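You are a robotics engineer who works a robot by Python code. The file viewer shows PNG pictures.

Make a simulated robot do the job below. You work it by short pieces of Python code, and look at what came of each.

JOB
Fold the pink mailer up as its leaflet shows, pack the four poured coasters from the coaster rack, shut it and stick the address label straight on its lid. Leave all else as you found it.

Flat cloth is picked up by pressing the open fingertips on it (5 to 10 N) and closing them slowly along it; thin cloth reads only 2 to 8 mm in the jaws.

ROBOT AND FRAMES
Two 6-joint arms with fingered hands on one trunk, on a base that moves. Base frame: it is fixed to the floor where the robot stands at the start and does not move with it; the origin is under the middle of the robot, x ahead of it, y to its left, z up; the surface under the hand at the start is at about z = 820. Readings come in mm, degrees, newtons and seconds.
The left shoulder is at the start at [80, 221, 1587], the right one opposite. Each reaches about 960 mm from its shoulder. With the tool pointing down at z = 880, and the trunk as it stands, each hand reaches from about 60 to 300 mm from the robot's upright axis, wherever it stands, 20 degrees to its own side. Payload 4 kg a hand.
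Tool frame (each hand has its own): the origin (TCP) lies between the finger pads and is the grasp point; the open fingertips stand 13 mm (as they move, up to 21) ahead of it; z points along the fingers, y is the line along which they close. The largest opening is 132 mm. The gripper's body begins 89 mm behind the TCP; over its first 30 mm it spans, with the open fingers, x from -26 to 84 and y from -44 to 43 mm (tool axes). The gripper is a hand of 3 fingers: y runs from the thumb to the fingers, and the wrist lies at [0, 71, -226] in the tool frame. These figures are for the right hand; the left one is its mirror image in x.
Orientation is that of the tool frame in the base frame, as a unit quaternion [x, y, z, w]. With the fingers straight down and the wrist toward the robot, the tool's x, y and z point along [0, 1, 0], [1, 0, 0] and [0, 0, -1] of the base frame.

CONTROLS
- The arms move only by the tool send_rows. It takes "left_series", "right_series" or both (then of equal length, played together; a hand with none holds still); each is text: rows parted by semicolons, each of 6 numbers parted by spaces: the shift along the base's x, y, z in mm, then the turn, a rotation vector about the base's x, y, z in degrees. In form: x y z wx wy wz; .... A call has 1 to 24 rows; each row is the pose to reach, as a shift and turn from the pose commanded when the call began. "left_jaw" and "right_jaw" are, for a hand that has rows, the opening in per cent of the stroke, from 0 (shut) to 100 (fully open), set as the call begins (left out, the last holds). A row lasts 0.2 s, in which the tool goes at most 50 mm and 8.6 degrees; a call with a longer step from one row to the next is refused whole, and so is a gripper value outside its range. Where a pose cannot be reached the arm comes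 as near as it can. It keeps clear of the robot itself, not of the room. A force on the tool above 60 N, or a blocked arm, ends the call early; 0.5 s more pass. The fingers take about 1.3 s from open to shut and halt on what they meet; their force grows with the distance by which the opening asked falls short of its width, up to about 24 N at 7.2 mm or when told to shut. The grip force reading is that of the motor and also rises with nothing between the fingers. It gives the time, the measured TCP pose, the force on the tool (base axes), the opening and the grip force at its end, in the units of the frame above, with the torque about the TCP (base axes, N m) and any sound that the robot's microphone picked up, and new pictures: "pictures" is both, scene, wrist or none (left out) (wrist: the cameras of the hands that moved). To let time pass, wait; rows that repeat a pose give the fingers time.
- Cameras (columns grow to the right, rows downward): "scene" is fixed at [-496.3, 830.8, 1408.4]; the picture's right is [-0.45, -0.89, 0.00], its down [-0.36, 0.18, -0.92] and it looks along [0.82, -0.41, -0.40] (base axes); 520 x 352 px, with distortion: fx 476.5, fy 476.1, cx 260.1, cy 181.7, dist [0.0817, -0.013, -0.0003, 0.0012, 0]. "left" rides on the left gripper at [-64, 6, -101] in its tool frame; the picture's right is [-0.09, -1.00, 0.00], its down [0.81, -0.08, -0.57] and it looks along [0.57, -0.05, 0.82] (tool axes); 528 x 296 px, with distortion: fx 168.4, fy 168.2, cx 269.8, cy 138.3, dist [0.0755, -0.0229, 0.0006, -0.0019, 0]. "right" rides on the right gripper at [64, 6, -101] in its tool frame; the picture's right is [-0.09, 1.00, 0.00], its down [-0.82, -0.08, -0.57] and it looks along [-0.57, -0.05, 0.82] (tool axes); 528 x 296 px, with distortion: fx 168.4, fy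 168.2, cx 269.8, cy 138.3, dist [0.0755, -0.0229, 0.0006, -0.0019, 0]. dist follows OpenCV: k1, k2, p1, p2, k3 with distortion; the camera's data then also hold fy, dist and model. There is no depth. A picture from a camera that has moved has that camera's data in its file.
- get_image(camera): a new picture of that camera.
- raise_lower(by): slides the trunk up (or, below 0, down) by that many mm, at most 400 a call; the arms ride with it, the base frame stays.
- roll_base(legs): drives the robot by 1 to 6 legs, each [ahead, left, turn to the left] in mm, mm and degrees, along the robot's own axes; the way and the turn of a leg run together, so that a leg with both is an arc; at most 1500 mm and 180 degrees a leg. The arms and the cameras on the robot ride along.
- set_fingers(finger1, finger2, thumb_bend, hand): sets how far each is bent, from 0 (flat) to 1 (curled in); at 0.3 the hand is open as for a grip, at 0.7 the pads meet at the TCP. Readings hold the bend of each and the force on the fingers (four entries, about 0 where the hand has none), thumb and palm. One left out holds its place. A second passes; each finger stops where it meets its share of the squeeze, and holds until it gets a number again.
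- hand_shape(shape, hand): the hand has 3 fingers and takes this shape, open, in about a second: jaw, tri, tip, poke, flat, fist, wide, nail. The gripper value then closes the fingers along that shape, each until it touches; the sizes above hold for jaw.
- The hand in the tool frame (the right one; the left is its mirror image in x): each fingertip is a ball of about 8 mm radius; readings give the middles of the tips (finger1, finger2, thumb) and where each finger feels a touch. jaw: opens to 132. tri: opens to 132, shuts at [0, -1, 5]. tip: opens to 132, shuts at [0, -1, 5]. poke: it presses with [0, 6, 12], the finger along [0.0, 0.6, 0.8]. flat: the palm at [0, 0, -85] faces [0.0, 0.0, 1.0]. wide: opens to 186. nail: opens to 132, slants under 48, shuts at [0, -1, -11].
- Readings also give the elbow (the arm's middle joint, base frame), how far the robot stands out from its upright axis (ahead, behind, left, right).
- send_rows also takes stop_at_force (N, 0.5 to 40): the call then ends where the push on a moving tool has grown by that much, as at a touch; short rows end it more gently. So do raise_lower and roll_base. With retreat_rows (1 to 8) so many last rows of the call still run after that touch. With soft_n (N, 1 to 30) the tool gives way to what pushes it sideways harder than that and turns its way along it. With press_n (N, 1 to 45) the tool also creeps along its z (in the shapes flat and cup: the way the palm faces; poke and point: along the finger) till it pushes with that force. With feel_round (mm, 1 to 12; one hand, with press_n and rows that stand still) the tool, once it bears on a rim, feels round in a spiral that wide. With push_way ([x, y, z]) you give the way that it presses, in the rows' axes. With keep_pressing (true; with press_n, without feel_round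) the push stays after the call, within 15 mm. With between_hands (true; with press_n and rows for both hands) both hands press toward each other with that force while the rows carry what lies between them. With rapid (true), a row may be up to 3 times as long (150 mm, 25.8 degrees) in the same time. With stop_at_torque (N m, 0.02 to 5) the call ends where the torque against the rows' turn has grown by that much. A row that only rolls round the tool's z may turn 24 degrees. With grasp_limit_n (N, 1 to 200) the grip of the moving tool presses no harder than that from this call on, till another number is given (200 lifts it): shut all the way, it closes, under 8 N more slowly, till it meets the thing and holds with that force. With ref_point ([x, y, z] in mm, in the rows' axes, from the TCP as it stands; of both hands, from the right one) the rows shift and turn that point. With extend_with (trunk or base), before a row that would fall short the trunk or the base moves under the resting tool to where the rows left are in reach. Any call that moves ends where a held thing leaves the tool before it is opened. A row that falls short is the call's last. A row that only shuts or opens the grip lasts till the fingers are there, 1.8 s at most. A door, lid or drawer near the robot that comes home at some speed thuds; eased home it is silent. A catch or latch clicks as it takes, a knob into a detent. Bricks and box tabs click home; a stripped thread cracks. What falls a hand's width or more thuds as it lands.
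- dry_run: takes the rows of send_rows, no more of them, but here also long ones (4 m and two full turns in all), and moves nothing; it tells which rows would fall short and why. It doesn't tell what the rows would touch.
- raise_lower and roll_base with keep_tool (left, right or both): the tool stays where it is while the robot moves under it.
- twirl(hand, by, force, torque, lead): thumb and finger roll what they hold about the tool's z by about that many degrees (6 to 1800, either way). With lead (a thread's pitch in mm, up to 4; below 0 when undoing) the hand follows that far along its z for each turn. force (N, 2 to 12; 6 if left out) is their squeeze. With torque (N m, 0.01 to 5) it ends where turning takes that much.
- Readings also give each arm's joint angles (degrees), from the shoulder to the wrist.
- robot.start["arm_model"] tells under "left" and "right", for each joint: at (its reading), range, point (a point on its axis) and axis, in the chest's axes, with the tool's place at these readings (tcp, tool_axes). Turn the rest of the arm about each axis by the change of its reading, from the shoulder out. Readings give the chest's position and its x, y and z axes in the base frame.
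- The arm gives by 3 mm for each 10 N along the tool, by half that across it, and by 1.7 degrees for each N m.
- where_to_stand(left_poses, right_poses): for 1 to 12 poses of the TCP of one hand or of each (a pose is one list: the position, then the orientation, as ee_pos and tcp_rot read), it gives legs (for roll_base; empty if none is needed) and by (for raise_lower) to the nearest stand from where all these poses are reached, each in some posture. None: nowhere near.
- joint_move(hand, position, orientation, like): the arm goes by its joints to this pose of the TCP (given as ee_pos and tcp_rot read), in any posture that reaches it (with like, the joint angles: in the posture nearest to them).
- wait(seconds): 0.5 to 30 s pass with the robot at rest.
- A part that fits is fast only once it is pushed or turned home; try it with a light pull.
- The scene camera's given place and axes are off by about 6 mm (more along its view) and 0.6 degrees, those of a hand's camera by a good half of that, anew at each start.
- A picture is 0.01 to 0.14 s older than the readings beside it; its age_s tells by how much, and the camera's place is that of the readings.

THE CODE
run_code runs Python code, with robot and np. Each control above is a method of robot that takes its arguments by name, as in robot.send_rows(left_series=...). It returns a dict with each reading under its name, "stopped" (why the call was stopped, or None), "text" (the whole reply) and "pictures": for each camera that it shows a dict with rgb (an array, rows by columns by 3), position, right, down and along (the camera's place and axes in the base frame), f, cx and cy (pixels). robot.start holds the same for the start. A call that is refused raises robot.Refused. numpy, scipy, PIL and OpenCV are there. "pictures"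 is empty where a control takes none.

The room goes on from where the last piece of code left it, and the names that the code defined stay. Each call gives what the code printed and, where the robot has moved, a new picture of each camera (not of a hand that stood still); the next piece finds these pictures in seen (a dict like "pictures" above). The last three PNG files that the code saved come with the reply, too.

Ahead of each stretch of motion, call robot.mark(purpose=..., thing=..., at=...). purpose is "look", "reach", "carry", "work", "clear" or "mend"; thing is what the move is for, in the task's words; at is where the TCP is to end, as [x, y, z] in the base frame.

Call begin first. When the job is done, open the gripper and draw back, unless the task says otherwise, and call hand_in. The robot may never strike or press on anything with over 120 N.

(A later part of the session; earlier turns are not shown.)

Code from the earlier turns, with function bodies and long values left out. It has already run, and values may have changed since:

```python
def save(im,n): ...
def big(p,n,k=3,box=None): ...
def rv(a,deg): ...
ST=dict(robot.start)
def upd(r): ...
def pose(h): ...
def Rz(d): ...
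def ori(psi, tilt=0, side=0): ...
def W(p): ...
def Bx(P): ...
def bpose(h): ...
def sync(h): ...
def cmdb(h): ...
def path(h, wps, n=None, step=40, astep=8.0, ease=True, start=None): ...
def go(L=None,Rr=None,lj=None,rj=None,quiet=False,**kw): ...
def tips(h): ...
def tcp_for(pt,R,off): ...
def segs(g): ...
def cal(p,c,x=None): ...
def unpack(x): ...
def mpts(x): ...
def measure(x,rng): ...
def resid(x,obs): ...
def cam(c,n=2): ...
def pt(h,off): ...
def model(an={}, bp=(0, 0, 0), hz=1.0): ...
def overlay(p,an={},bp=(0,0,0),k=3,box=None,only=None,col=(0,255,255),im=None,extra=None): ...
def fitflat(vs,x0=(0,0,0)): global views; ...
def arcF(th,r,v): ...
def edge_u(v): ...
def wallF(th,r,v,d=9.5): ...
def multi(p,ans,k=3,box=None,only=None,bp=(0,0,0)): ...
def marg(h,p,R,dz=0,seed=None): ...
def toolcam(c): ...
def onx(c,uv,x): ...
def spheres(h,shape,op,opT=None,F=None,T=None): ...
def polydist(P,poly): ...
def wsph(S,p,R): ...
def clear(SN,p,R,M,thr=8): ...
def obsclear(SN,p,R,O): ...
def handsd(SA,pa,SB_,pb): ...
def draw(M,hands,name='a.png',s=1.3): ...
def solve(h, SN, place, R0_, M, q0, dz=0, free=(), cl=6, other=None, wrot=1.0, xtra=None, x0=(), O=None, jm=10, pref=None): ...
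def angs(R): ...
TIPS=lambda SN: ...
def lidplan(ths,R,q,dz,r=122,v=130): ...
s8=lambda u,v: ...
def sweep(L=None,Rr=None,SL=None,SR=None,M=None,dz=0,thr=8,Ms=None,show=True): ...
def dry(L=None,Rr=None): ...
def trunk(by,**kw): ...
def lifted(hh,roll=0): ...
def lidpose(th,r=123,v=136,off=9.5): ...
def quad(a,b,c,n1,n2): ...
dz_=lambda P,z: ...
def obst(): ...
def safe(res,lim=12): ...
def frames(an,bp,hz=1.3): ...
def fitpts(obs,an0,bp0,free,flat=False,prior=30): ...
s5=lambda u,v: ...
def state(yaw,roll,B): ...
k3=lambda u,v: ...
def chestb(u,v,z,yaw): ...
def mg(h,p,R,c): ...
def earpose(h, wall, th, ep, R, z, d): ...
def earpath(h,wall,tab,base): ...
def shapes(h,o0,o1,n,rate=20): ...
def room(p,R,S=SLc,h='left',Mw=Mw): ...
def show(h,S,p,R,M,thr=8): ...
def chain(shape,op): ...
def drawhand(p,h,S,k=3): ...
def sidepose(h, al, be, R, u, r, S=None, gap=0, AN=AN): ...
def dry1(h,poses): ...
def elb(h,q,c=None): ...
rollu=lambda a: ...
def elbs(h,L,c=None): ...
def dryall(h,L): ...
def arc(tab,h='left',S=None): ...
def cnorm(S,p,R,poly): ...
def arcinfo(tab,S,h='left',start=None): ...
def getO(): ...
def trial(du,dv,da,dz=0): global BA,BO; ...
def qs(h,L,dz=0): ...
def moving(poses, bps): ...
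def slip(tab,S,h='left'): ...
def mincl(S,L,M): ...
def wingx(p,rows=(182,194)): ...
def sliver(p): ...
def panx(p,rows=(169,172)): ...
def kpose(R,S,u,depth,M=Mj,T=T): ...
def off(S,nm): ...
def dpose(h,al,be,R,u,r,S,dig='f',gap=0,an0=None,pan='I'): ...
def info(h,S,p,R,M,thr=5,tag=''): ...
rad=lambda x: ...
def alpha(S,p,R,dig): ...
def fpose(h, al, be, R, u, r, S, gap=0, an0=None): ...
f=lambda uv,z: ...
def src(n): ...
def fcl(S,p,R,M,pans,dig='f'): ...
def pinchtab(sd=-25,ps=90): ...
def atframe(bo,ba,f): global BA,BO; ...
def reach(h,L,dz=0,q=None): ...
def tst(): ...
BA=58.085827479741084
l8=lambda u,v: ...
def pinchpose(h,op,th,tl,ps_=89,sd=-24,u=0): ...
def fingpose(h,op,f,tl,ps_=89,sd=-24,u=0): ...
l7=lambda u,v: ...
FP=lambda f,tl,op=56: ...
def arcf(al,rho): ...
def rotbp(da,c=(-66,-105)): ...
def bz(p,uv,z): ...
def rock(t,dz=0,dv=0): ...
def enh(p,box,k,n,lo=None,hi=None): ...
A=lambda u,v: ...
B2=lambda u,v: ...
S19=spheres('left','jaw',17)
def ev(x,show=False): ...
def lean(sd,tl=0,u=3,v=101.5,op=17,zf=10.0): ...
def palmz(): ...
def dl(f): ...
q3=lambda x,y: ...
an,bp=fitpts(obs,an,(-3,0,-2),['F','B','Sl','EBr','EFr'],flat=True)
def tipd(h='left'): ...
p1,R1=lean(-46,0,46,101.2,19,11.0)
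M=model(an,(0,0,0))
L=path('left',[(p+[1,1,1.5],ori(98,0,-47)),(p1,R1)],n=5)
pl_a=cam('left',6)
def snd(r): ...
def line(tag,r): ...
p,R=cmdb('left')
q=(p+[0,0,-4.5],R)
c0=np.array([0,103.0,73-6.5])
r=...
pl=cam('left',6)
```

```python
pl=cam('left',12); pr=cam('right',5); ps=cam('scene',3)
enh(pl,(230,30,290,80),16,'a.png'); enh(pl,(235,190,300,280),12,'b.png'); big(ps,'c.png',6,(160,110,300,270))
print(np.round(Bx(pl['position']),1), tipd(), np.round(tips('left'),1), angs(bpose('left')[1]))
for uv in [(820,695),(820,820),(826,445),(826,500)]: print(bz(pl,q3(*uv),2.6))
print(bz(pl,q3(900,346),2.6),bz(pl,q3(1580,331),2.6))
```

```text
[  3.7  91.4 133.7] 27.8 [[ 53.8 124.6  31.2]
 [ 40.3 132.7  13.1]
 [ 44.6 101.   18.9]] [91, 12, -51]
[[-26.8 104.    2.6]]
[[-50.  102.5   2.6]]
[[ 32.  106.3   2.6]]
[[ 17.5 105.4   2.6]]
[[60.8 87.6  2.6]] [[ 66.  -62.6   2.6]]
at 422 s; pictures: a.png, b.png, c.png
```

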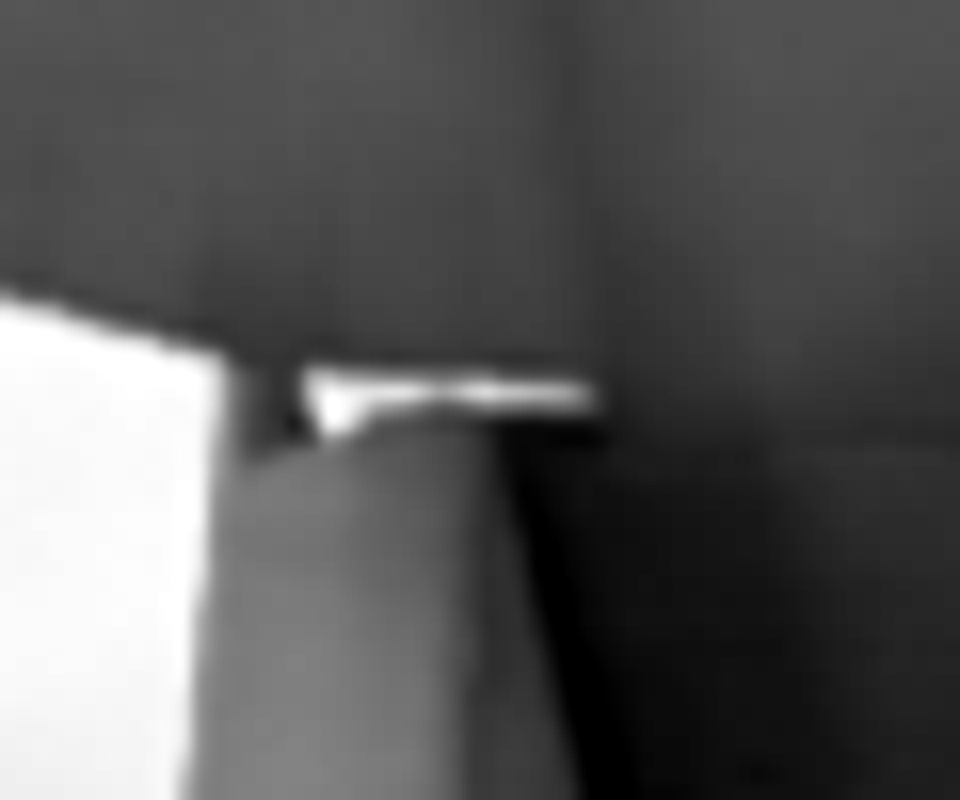

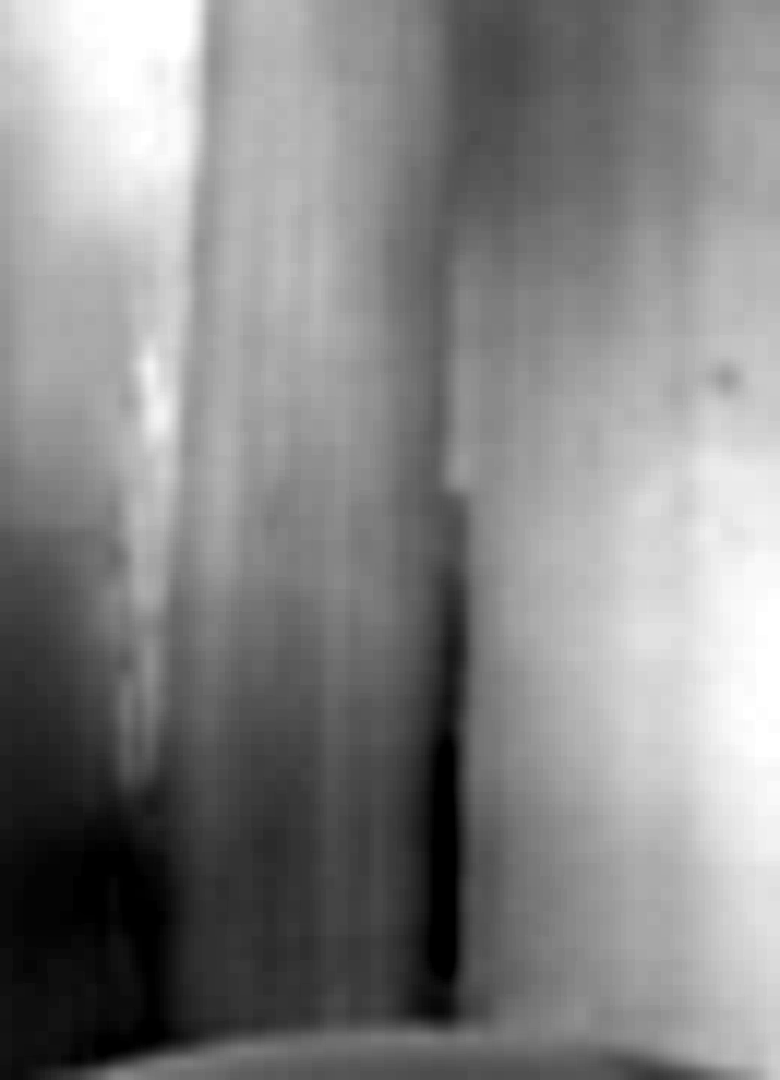

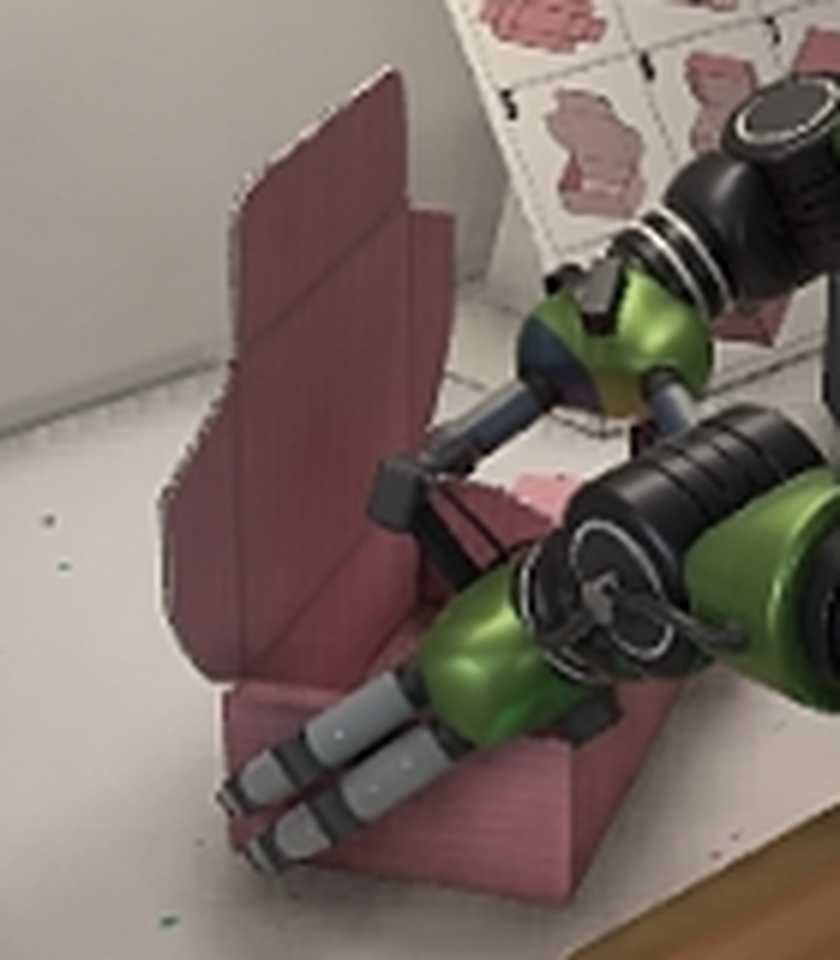

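```python
sync('left')
print(ST['left_fingertips'],ST['left_bend'])
p,R=cmdb('left')
Rn=ori(92,0,-47.5); t=np.array(ST['left_fingertips']); th=tips('left')[2]
pn=th+[0,0,2.0]-Rn@t[2]
print(np.round(pn,1),np.round(pn+t@Rn.T,1),np.round(pn+Rn@[0,0,-118],1))
L=path('left',[(p+[0,0,1.5],R@rv([0,1,0],2.5)),(pn,Rn)],n=5)
r=go(L+[L[-1]],None,quiet=True); line('centre',r); print(tipd())
pl=cam('left',6); big(pl,'c.png',3)
```

```text
[[-11.6, 15.7, 4.6], [11.9, 20.2, 6.6], [0.1, -9.8, 2.0]] [0.66, 0.63, 0.68]
[ 42.8 110.7  22.3] [[ 53.5 126.8  27.8]
 [ 38.9 130.8   9.1]
 [ 44.6 101.   20.9]] [-44.1 107.7 102.1]
centre [-44.95 108.   102.64] [1.8, 0.0, 0.0, 0.1, 1.1, 1.1] [-0.4 -0.4  1.7] th [ 43.7 102.8  21.3] R [-0.  -0.1 -0.9] stopped in row 6 (right hand): the held thing left the tool; the commanded pose is now the measured one []
27.8
at 424 s; pictures: scene, left, c.png
```

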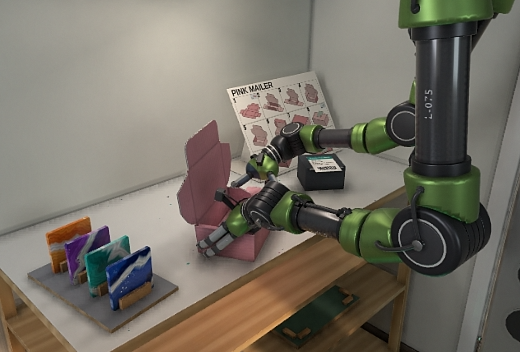

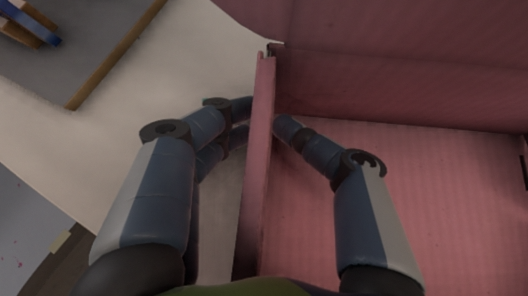

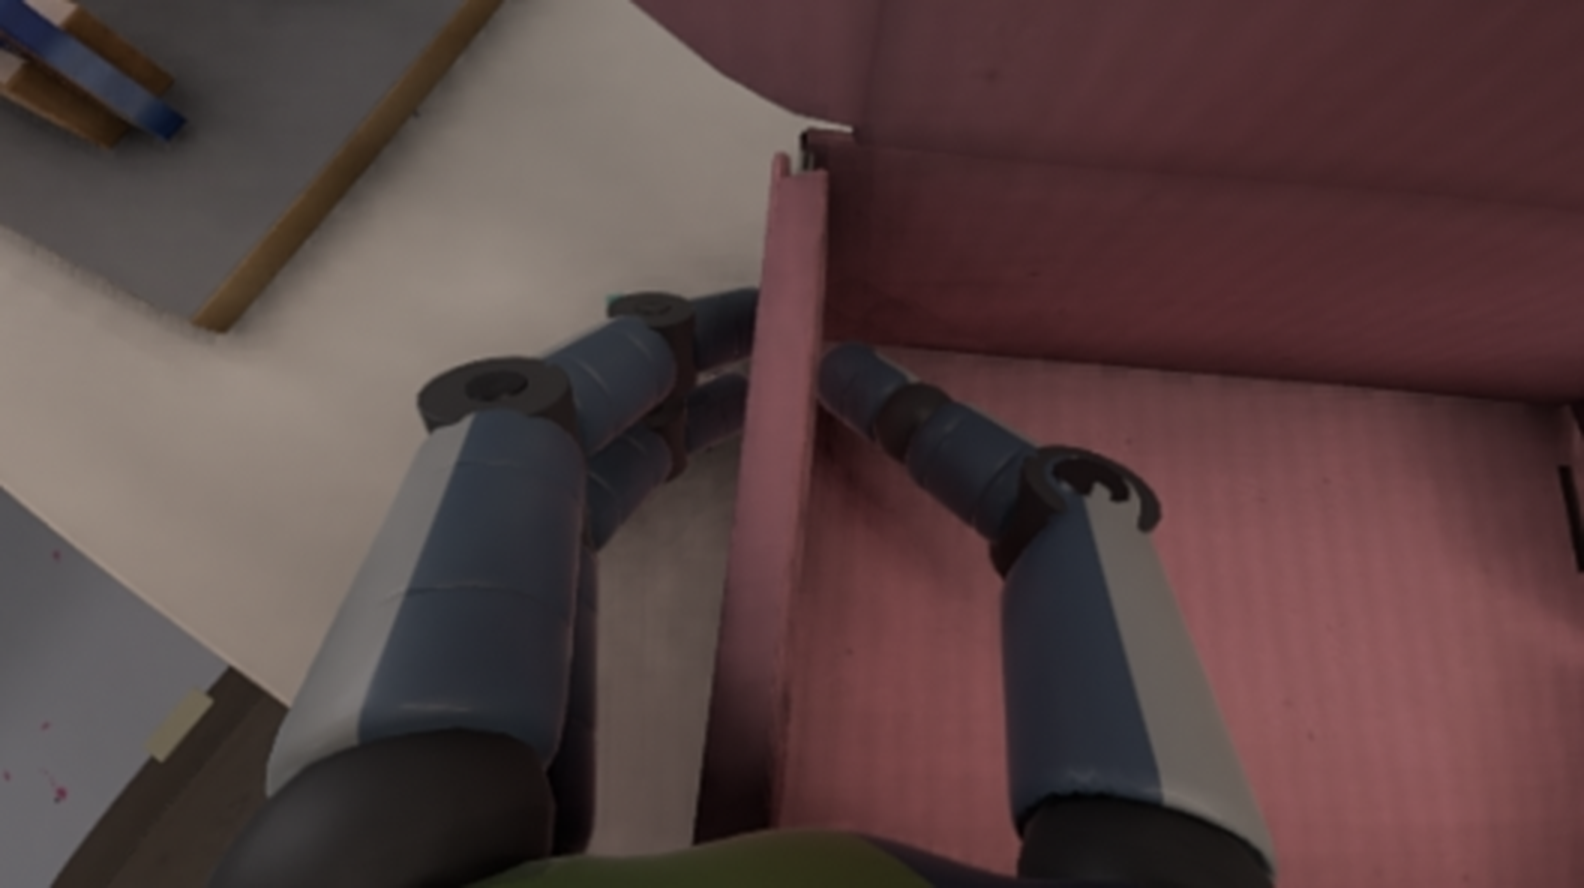

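```python
sync('left'); sync('right')
pr=cam('right',5)
print(bz(pl,q3(900,346),2.6),bz(pl,q3(1565,405),2.6),bz(pl,q3(1565,467),2.6), np.round(tips('right'),1))
p,R=cmdb('right')
robot.mark(purpose='mend',thing='pink mailer: hold front and back walls upright',at=list(map(float,W(p+[0,7,0]))))
r=go(None,[(p+[0,3,0.5],R),(p+[0,7,1],R)],rj=80,quiet=True)
r=go(None,[(p+[0,7,1],R)]*5,rj=64,grasp_limit_n=10)
pl=cam('left',6); big(pl,'c.png',3)
```

```text
[[60.5 86.9  2.6]] [[  67.3 -104.3    2.6]] [[  49.  -100.4    2.6]] [[-79.3 -95.3  26.2]
 [-79.5 -81.   45.7]
 [ 80.9 -88.2  33.4]]
t 426.6 stopped: None chest z 1452.7
  left box [ 41.7 112.8  23.2] err [-0.1  0.3  0.4] 0.4 F [0.8 4.2 1.9] open 13.6 ff [4.7, 0.3, 0.1, 0.1, 0.9, 0.4]
  right box [ -0.7 -83.7  35.7] err [-1.2 -1.6 -0.5] 0.2 F [-1.1 -5.2  0.3] open 135.7 ff [6.2, 8.1, 0.0, 0.0, 11.5, 0.0]
     left_mean force: [-1.07, 2.61, 2.14]
     left_touch: [[-10.8, 12.1, 4.5], [12.5, 12.2, 6.6], [-0.3, -1.9, 2.1]]
     right_mean force: [1.56, -3.58, 0.4]
     right_touch: [[10.3, 67.6, -0.8], [-14.4, 67.8, -18.4], [-0.6, -66.6, -10.1]]
     right joints allow a turn about the tool's z of: [10.0, -60.0]
     stops so far: 1, the hardest at 64 N
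at 427 s; pictures: scene, right, c.png
```

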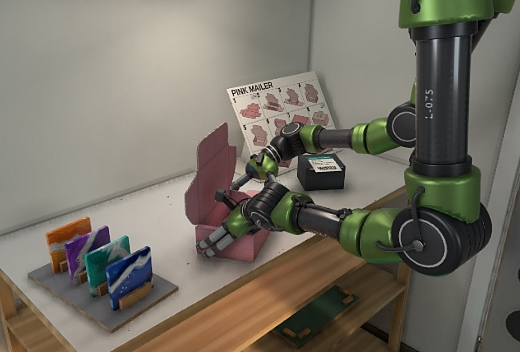

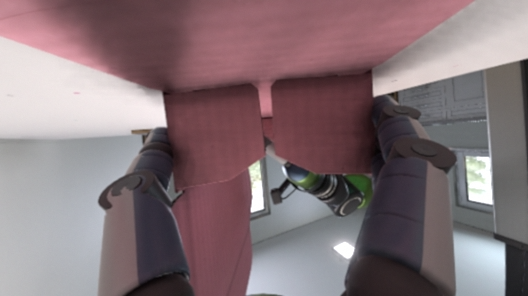

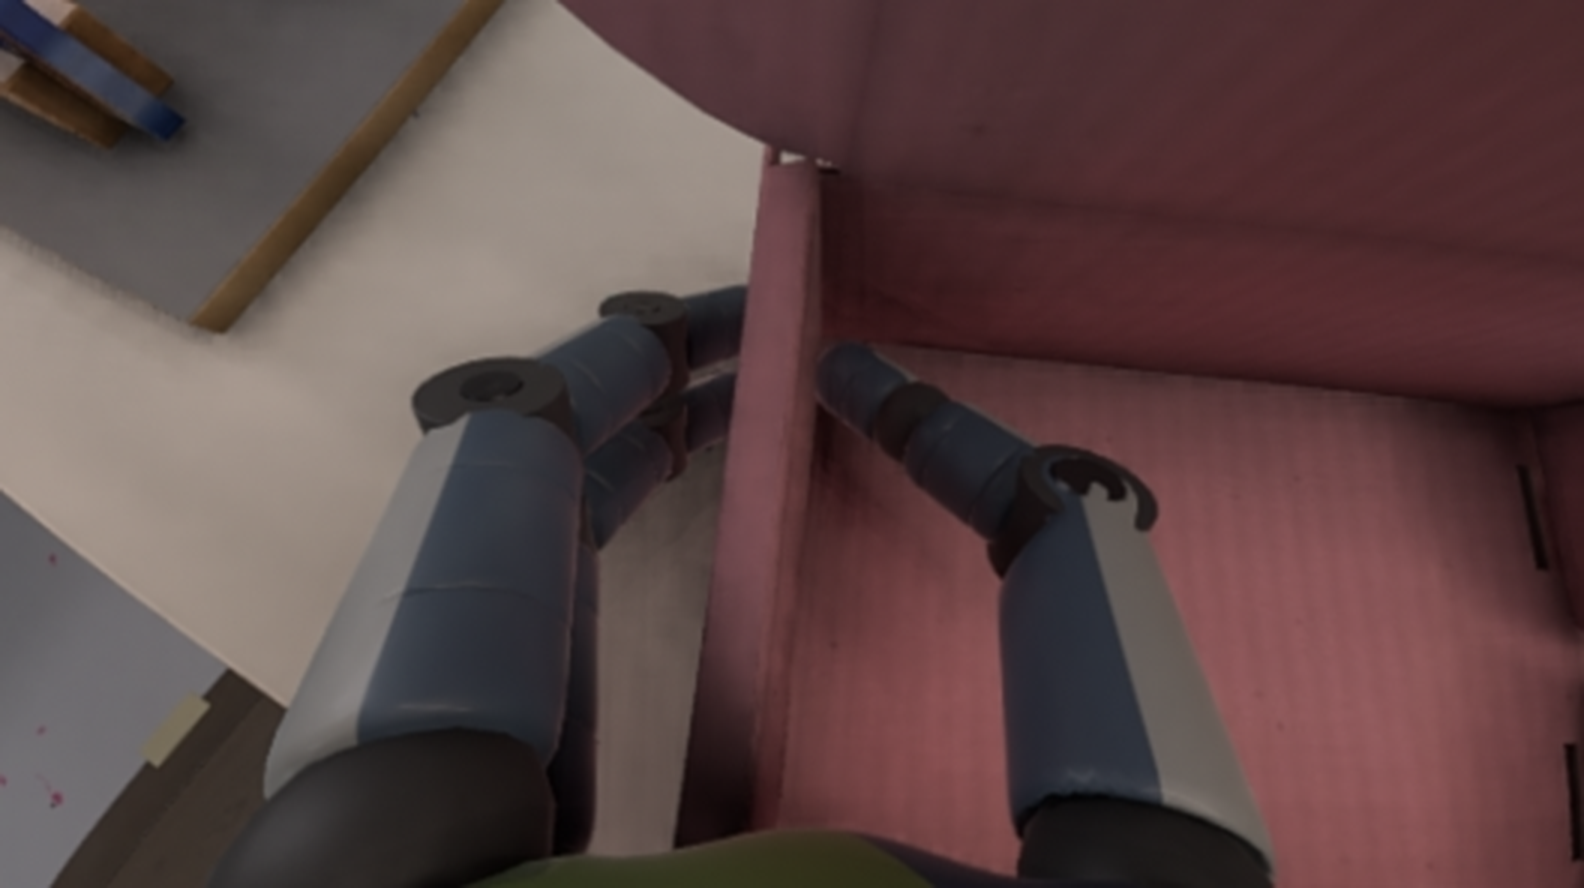

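```python
sync('left')
robot.mark(purpose='work',thing='pink mailer: press left roll down, tabs into slots',at=list(map(float,pose('left')[0])))
p,R=cmdb('left')
for k in (0.5,1.0):
    q=(p+[0,0,-7*k],R@rv([0,1,0],-4.5*k))
    r=go(path('left',[q],n=2)+[q],None,quiet=True); line('press',r); print(np.round(tips('left')[1],1),tipd())
pl=cam('left',6); big(pl,'c.png',3); enh(pl,(235,30,295,80),16,'a.png')
```

```text
press [-46.36 106.18  98.54] [5.5, 0.5, 0.0, 0.0, 0.6, 8.6] [ 2.4  2.3 10.7] th [ 45.  101.6  20.1] R [-0.7 -4.   1.9] None []
[ 38.6 129.7   8.7] 27.3
press [-47.09 107.67  96.96] [5.5, 0.0, 0.0, 0.1, 1.2, 23.5] [-1.7 -7.3 21.2] th [ 46.6 105.1  20. ] R [-2.1 -1.8  2.7] None []
[ 39.5 133.    9.6] 26.8
at 429 s; pictures: scene, left, c.png, a.png
```

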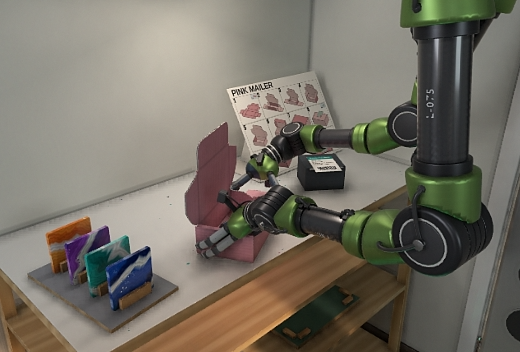

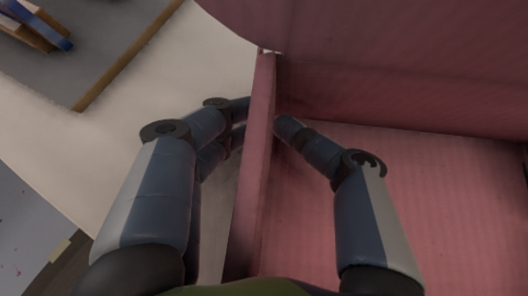

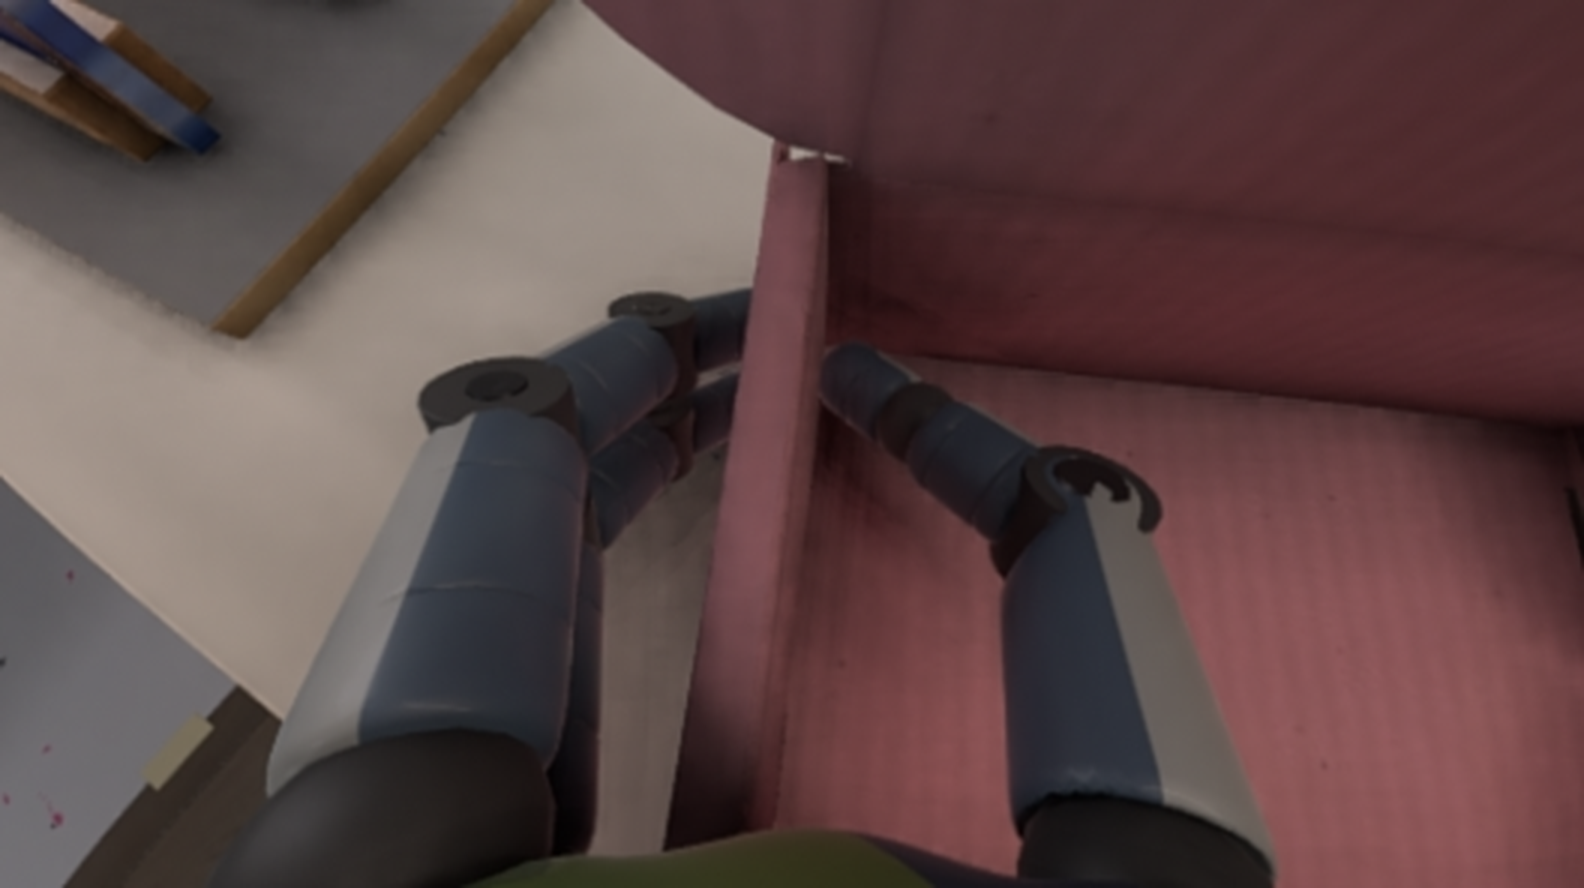

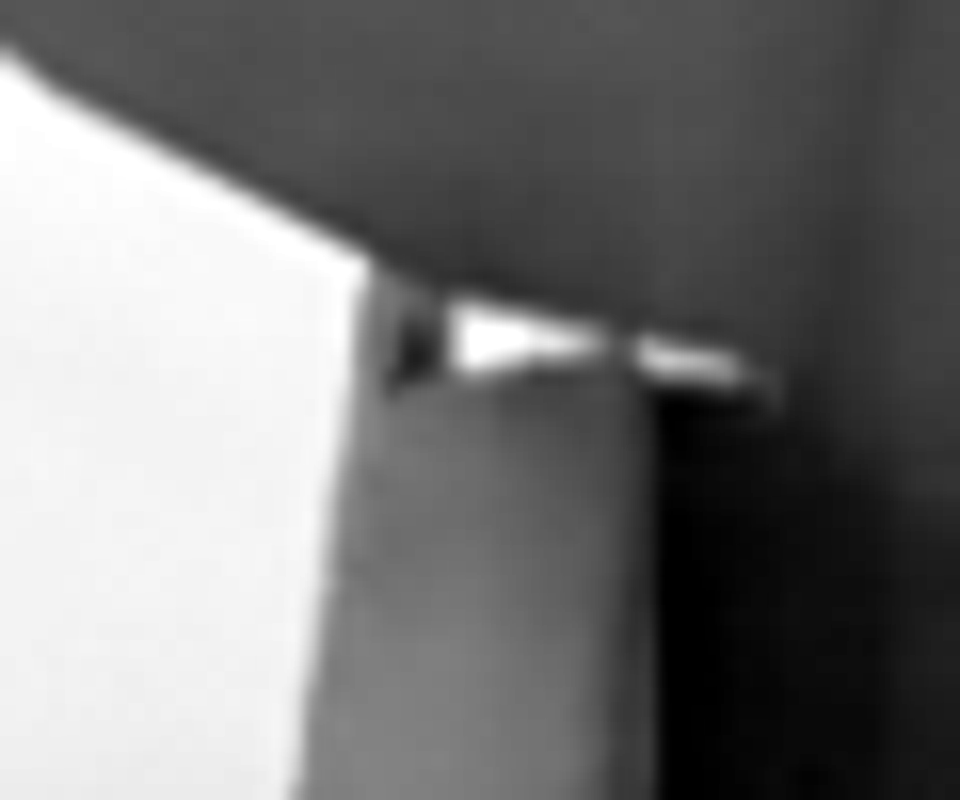

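```python
p,R=bpose('left')
F=Rz(BA).T@np.array(ST['left_force']); Mo=Rz(BA).T@np.array(ST['left_moment'])*1000
print(p,angs(R),F,Mo, ST['left_touch'])
# remove finger1 (push +v) and thumb (push -v)
t=tips('left'); f1=np.array([0,5.5,0]); ft=np.array([0,-1.2,0])
F2=F-f1-ft; M2=Mo-np.cross(t[0]-p,f1)-np.cross(t[2]-p,ft)
r0=np.cross(F2,M2)/(F2@F2)
for z in (69.5,73.5):
    s=(z-p[2]-r0[2])/F2[2]; print(z,np.round(p+r0+s*F2,1))
print(F2)
pl=cam('left',8)
for uv in [(775,145),(826,162),(672,830),(750,830)]:
    print(bz(pl,q3(*uv),70),bz(pl,q3(*uv),73))
```

```text
[ 43.66704793 115.02044517  21.9       ] [94, 1, -50] [-1.73391448 -7.34530738 21.2       ] [ 568.00452557 1871.00797939 1040.        ] [[-11.8, 10.0, 4.5], None, [0.1, -3.0, 2.2]]
69.5 [-46.8 117.3  69.5]
73.5 [-47.1 115.1  73.5]
[ -1.73391448 -11.64530738  21.2       ]
[[ 62.3 122.4  70. ]] [[ 59.5 121.9  73. ]]
[[ 60.5 114.4  70. ]] [[ 57.8 114.4  73. ]]
[[-24.7 120.9  70. ]] [[-23.5 120.5  73. ]]
[[-24. 113.  70.]] [[-22.8 113.   73. ]]
at 429 s; pictures: none, as the robot has not moved
```

```python
p,R=cmdb('left')
q=(p+[0,-3.5,-2.5],R)
r=go([q,q],None,quiet=True); line('press',r); print(np.round(tips('left')[1],1),tipd(),ST['left_bend'])
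for tb in (0.685,0.695,0.705,0.72):
    r=robot.set_fingers(thumb_bend=tb,hand='left'); upd(r); line(tb,r); print('   ',tipd(),ST['left_bend'])
    if snd(r) or ST['left_finger forces'][4]>4: break
pl=cam('left',6); big(pl,'c.png',3); enh(pl,(235,30,295,80),16,'a.png')
```

```text
press [-46.89 106.37  95.09] [7.6, 10.4, 0.1, 0.1, 0.5, 11.4] [ 0.4  4.8 25. ] th [ 46.  103.2  19.2] R [-1.9 -5.2  0.8] None []
[ 40.1 133.6   7.5] 29.0 [0.65, 0.62, 0.68]
0.685 [-47.55 106.01  94.3 ] [7.9, 12.2, 0.0, 0.0, 0.6, 9.4] [ 0.4  4.4 23.8] th [ 46.6 101.2  18.2] R [-1.2 -4.6  0.6] None []
    30.4 [0.65, 0.62, 0.68]
0.695 [-48.33 105.56  94.06] [7.1, 12.5, 0.0, 0.0, 0.2, 8.1] [ 0.   4.2 23.8] th [ 45.2 101.7  19.9] R [-3.1 -4.8  1.5] None []
    29.9 [0.64, 0.62, 0.65]
0.705 [-48.4  105.29  93.87] [6.9, 13.5, 0.0, 0.0, 1.2, 8.0] [ 0.5  2.6 23.3] th [ 47.2 104.9  18.7] R [-2.4 -3.5  2.7] None []
    26.9 [0.64, 0.62, 0.7]
0.72 [-48.4  105.15  93.87] [7.4, 12.6, 0.0, 0.0, 1.9, 7.8] [ 0.9  3.  23. ] th [ 46.1 107.1  20.9] R [-2.8 -3.2  1.3] None []
    25.0 [0.64, 0.62, 0.74]
at 435 s; pictures: scene, left, c.png, a.png
```

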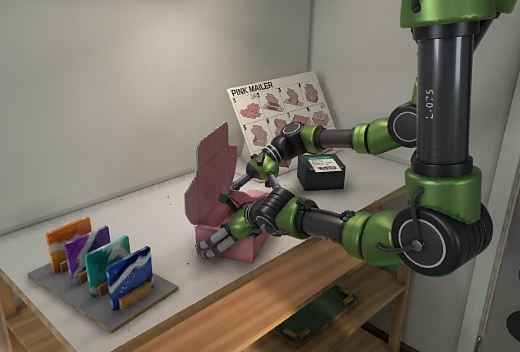

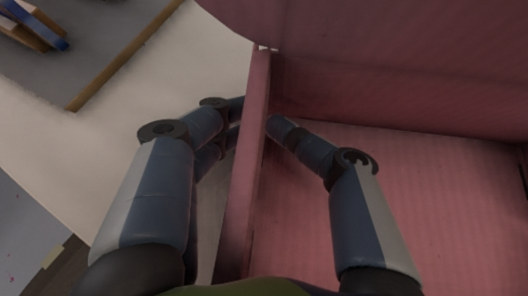

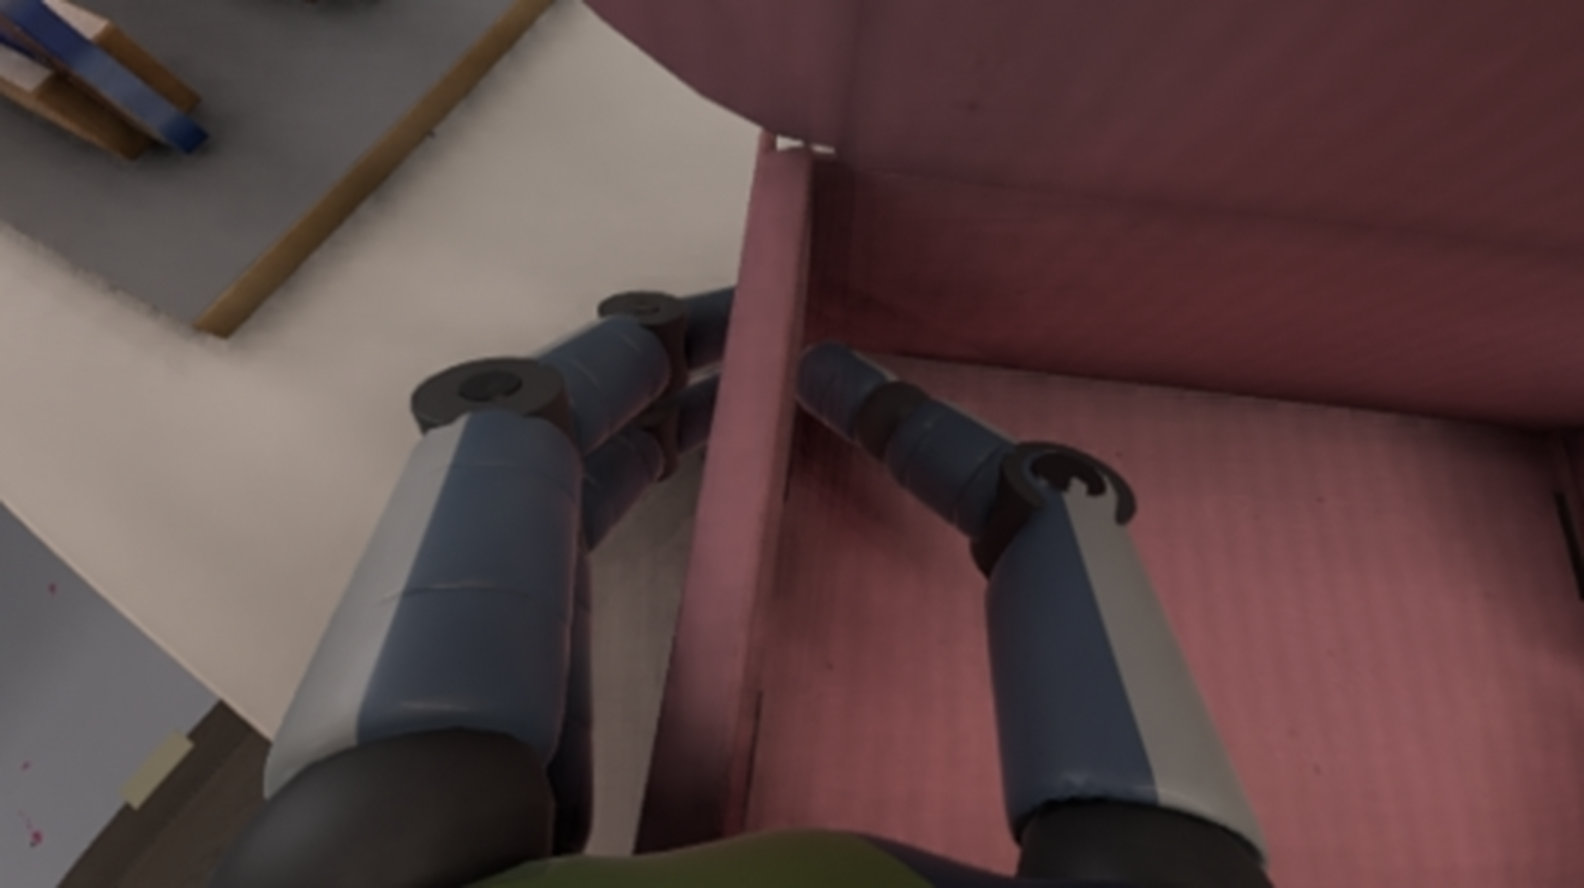

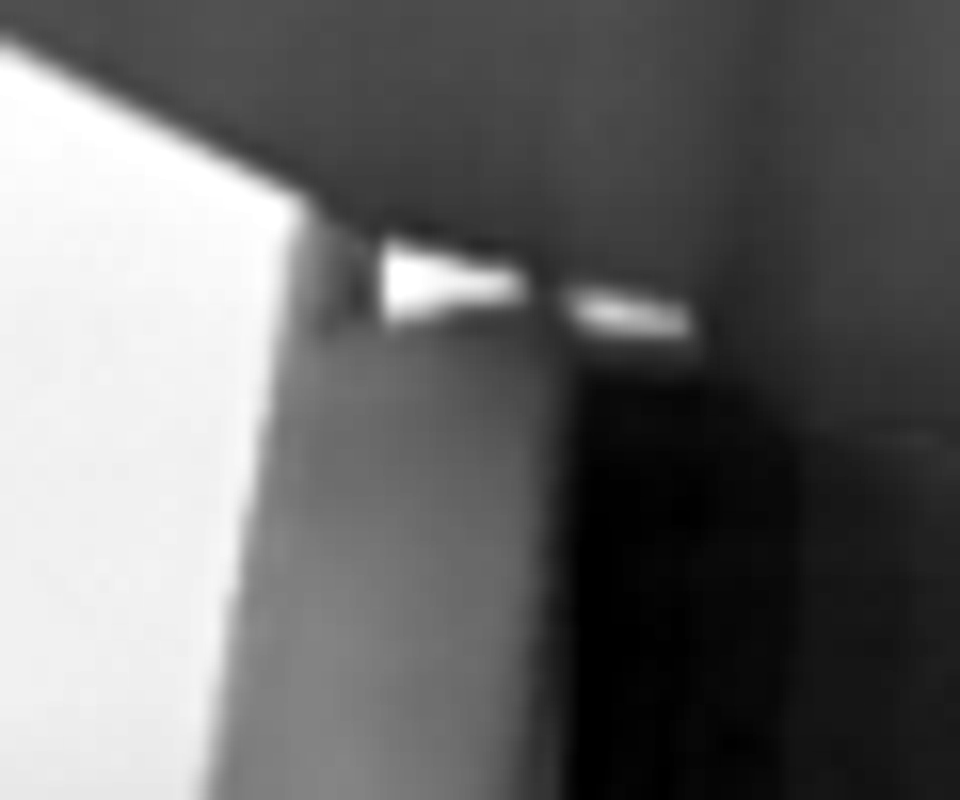

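```python
sync('left')
p,R=cmdb('left')
Rn=ori(91,-2,-45.5); pn=np.array([42.5,113.5,25.5])
print(np.round(pn+Rn@[0,0,-118],1))
L=path('left',[(p+[0,0,3.5],R@rv([0,1,0],4)),(pn,Rn)],n=5)
r=go(L+[L[-1]]*2,None,lj=12,quiet=True); line('centre',r); print(tipd(),np.round(tips('left'),1),ST['right_finger forces'])
pl=cam('left',6); big(pl,'c.png',3)
```

```text
[-41.7 114.9 108.2]
centre [-42.31 113.34 103.98] [4.0, 11.7, 0.1, 0.0, 0.7, 0.2] [ 3.9  4.6 12. ] th [ 44.8 102.2  22. ] R [-0.7 -2.8 -0.1] None []
30.0 [[ 55.8 131.6  27. ]
 [ 39.5 132.4   8.2]
 [ 44.8 102.2  22. ]] [7.7, 5.6, 0.0, 0.0, 12.5, 0.1]
at 437 s; pictures: scene, left, c.png
```

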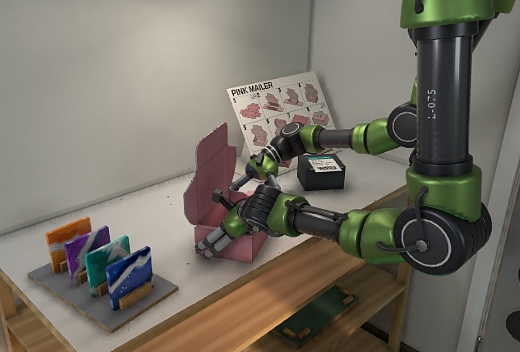

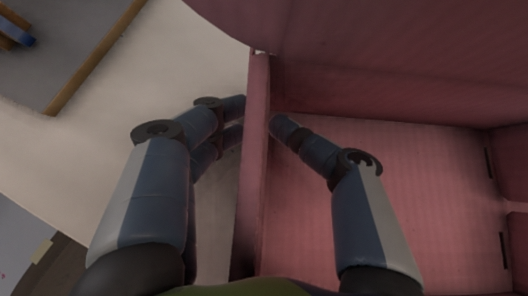

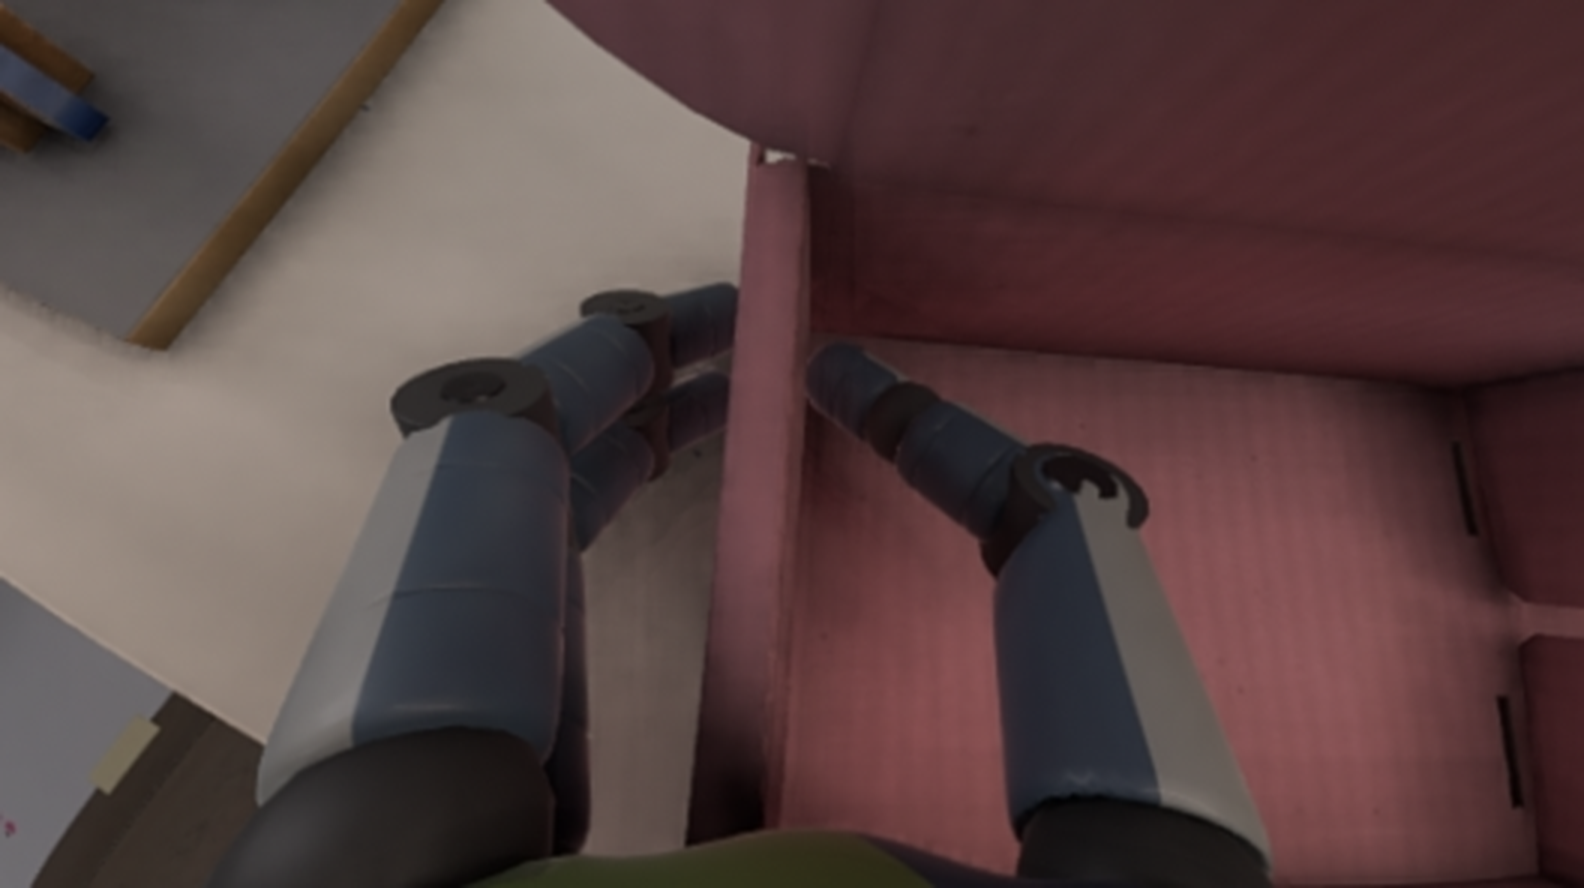

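```python
p,R=cmdb('left')
q=(p+[0.5,1.5,7],R)
r=go([(p+[0,0.7,3.5],R),q,q],None,quiet=True); line('up',r); print(tipd(),np.round(tips('left'),1),np.round(bpose('left')[0],1),angs(bpose('left')[1]))
r=go(None,[cmdb('right')]*3,rj=64,grasp_limit_n=5)
pl=cam('left',6); big(pl,'c.png',3)
for uv in [(751,150),(809,165),(690,830),(765,830)]: print(bz(pl,q3(*uv),72))
```

```text
up [-43.2  115.01 107.1 ] [4.2, 0.2, 0.0, 0.0, 1.0, 0.1] [ 1.6  3.2 -0.1] th [ 42.  104.5  23.7] R [-1.6 -3.7  0.2] None []
27.5 [[ 53.9 130.4  28.9]
 [ 35.6 133.5  12.2]
 [ 42.  104.5  23.7]] [ 41.2 110.5  24.8] [90, -3, -46]
t 439.0 stopped: None chest z 1452.5
  left box [ 41.4 111.1  24.5] err [-1.6 -3.9 -8. ] 1.4 F [ 1.8  4.9 -1.4] open 12.7 ff [3.5, 3.0, 0.1, 0.1, 1.3, 0.1]
  right box [ -0.5 -83.8  35.9] err [-1.  -1.7 -0.3] 0.3 F [-1.1 -5.   0. ] open 134.8 ff [4.7, 5.0, 0.1, 0.0, 7.5, 0.1]
     left_mean force: [-1.7, 4.1, -0.95]
     left_touch: [[-11.1, 13.7, 5.5], [11.8, 14.1, 7.5], [-0.5, 0.6, 1.5]]
     right_mean force: [1.91, -4.01, 0.22]
     right_touch: [[10.2, 67.8, -0.6], [-14.3, 66.2, -17.7], [-0.8, -67.1, -10.1]]
     right joints allow a turn about the tool's z of: [10.0, -60.0]
     stops so far: 1, the hardest at 64 N
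[[ 59.2 126.6  72. ]]
[[ 58.3 118.4  72. ]]
[[-24.7 125.6  72. ]]
[[-24.7 117.5  72. ]]
at 439 s; pictures: scene, c.png
```

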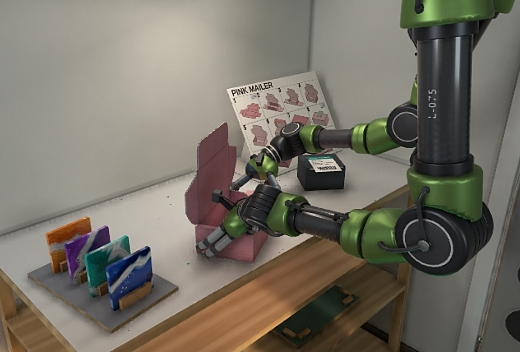

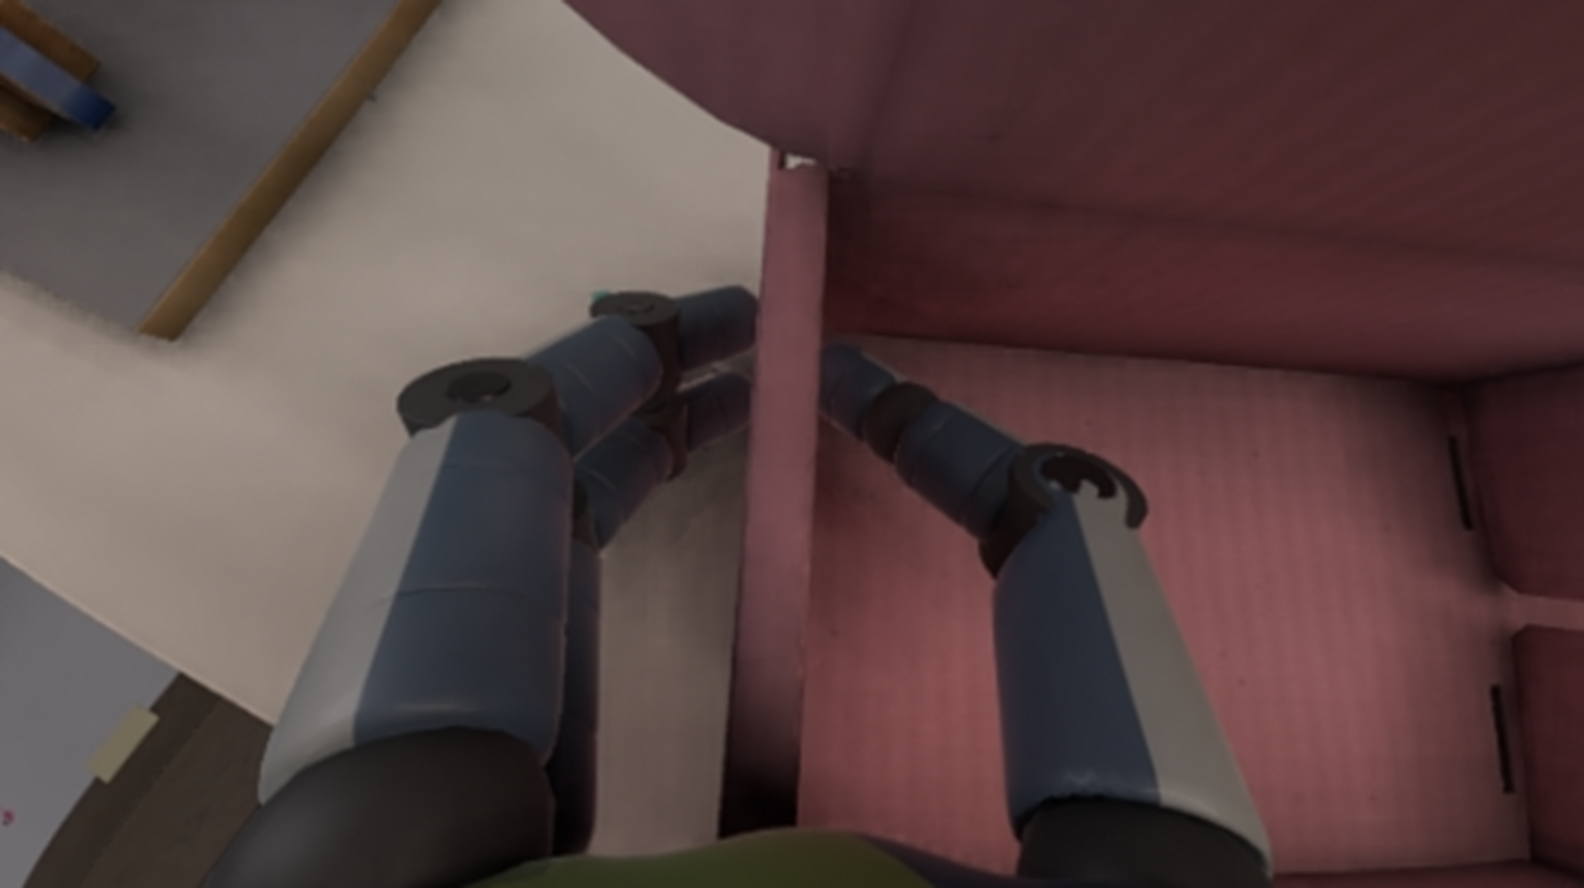

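```python
sync('left'); p,R=cmdb('left'); pr_,Rr_=cmdb('right')
R=ori(90.5,-5,-46); p=p+[0.5,0.3,0]
r=go([(p,R)]*2,[(pr_+[0,-1.5,0],Rr_)]*2,quiet=True); line('tilt',r)
for k in (1,2,3):
    q=(p+[0,0,-2.2*k],R@rv([0,1,0],-2.0*k))
    r=go(path('left',[q],n=2),None,quiet=True); line(k,r); print('    ',np.round(tips('left')[1],1),tipd(),ST['right_finger forces'])
    if ST['left_finger forces'][5]>21 or ST['left_finger forces'][1]>7: break
pl=cam('left',6); big(pl,'c.png',3)
```

```text
tilt [-42.57 116.98 105.23] [1.7, 3.8, 0.1, 0.1, 1.7, 0.3] [0.9 3.7 0. ] th [ 43.4 103.1  22.4] R [-2.  -3.7  0.8] None []
1 [-44.41 117.03 103.46] [0.0, 4.7, 0.0, 0.0, 1.5, 4.2] [2.4 2.4 3.5] th [ 43.3 103.2  22.6] R [-0.2 -2.9  1.3] None []
     [ 38.3 127.1   9.1] 26.3 [4.4, 4.6, 0.0, 0.0, 7.6, 0.1]
2 [-44.88 117.86 102.27] [1.1, 3.3, 0.0, 0.1, 1.9, 15.6] [ 2.1  3.1 14.8] th [ 44.  104.8  22.5] R [-0.2 -3.7  0.9] None []
     [ 39.4 128.4   8.8] 24.3 [4.4, 4.4, 0.1, 0.0, 7.9, 0.0]
3 [-46.23 117.97 101.04] [0.7, 2.2, 0.0, 0.0, 3.9, 28.4] [ 0.1 -3.6 26.2] th [ 44.6 106.5  22.7] R [ 1.9 -1.4  0.6] None []
     [ 38.9 128.9  10.6] 22.8 [4.2, 3.7, 0.0, 0.1, 8.1, 0.1]
at 443 s; pictures: scene, left, c.png
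```

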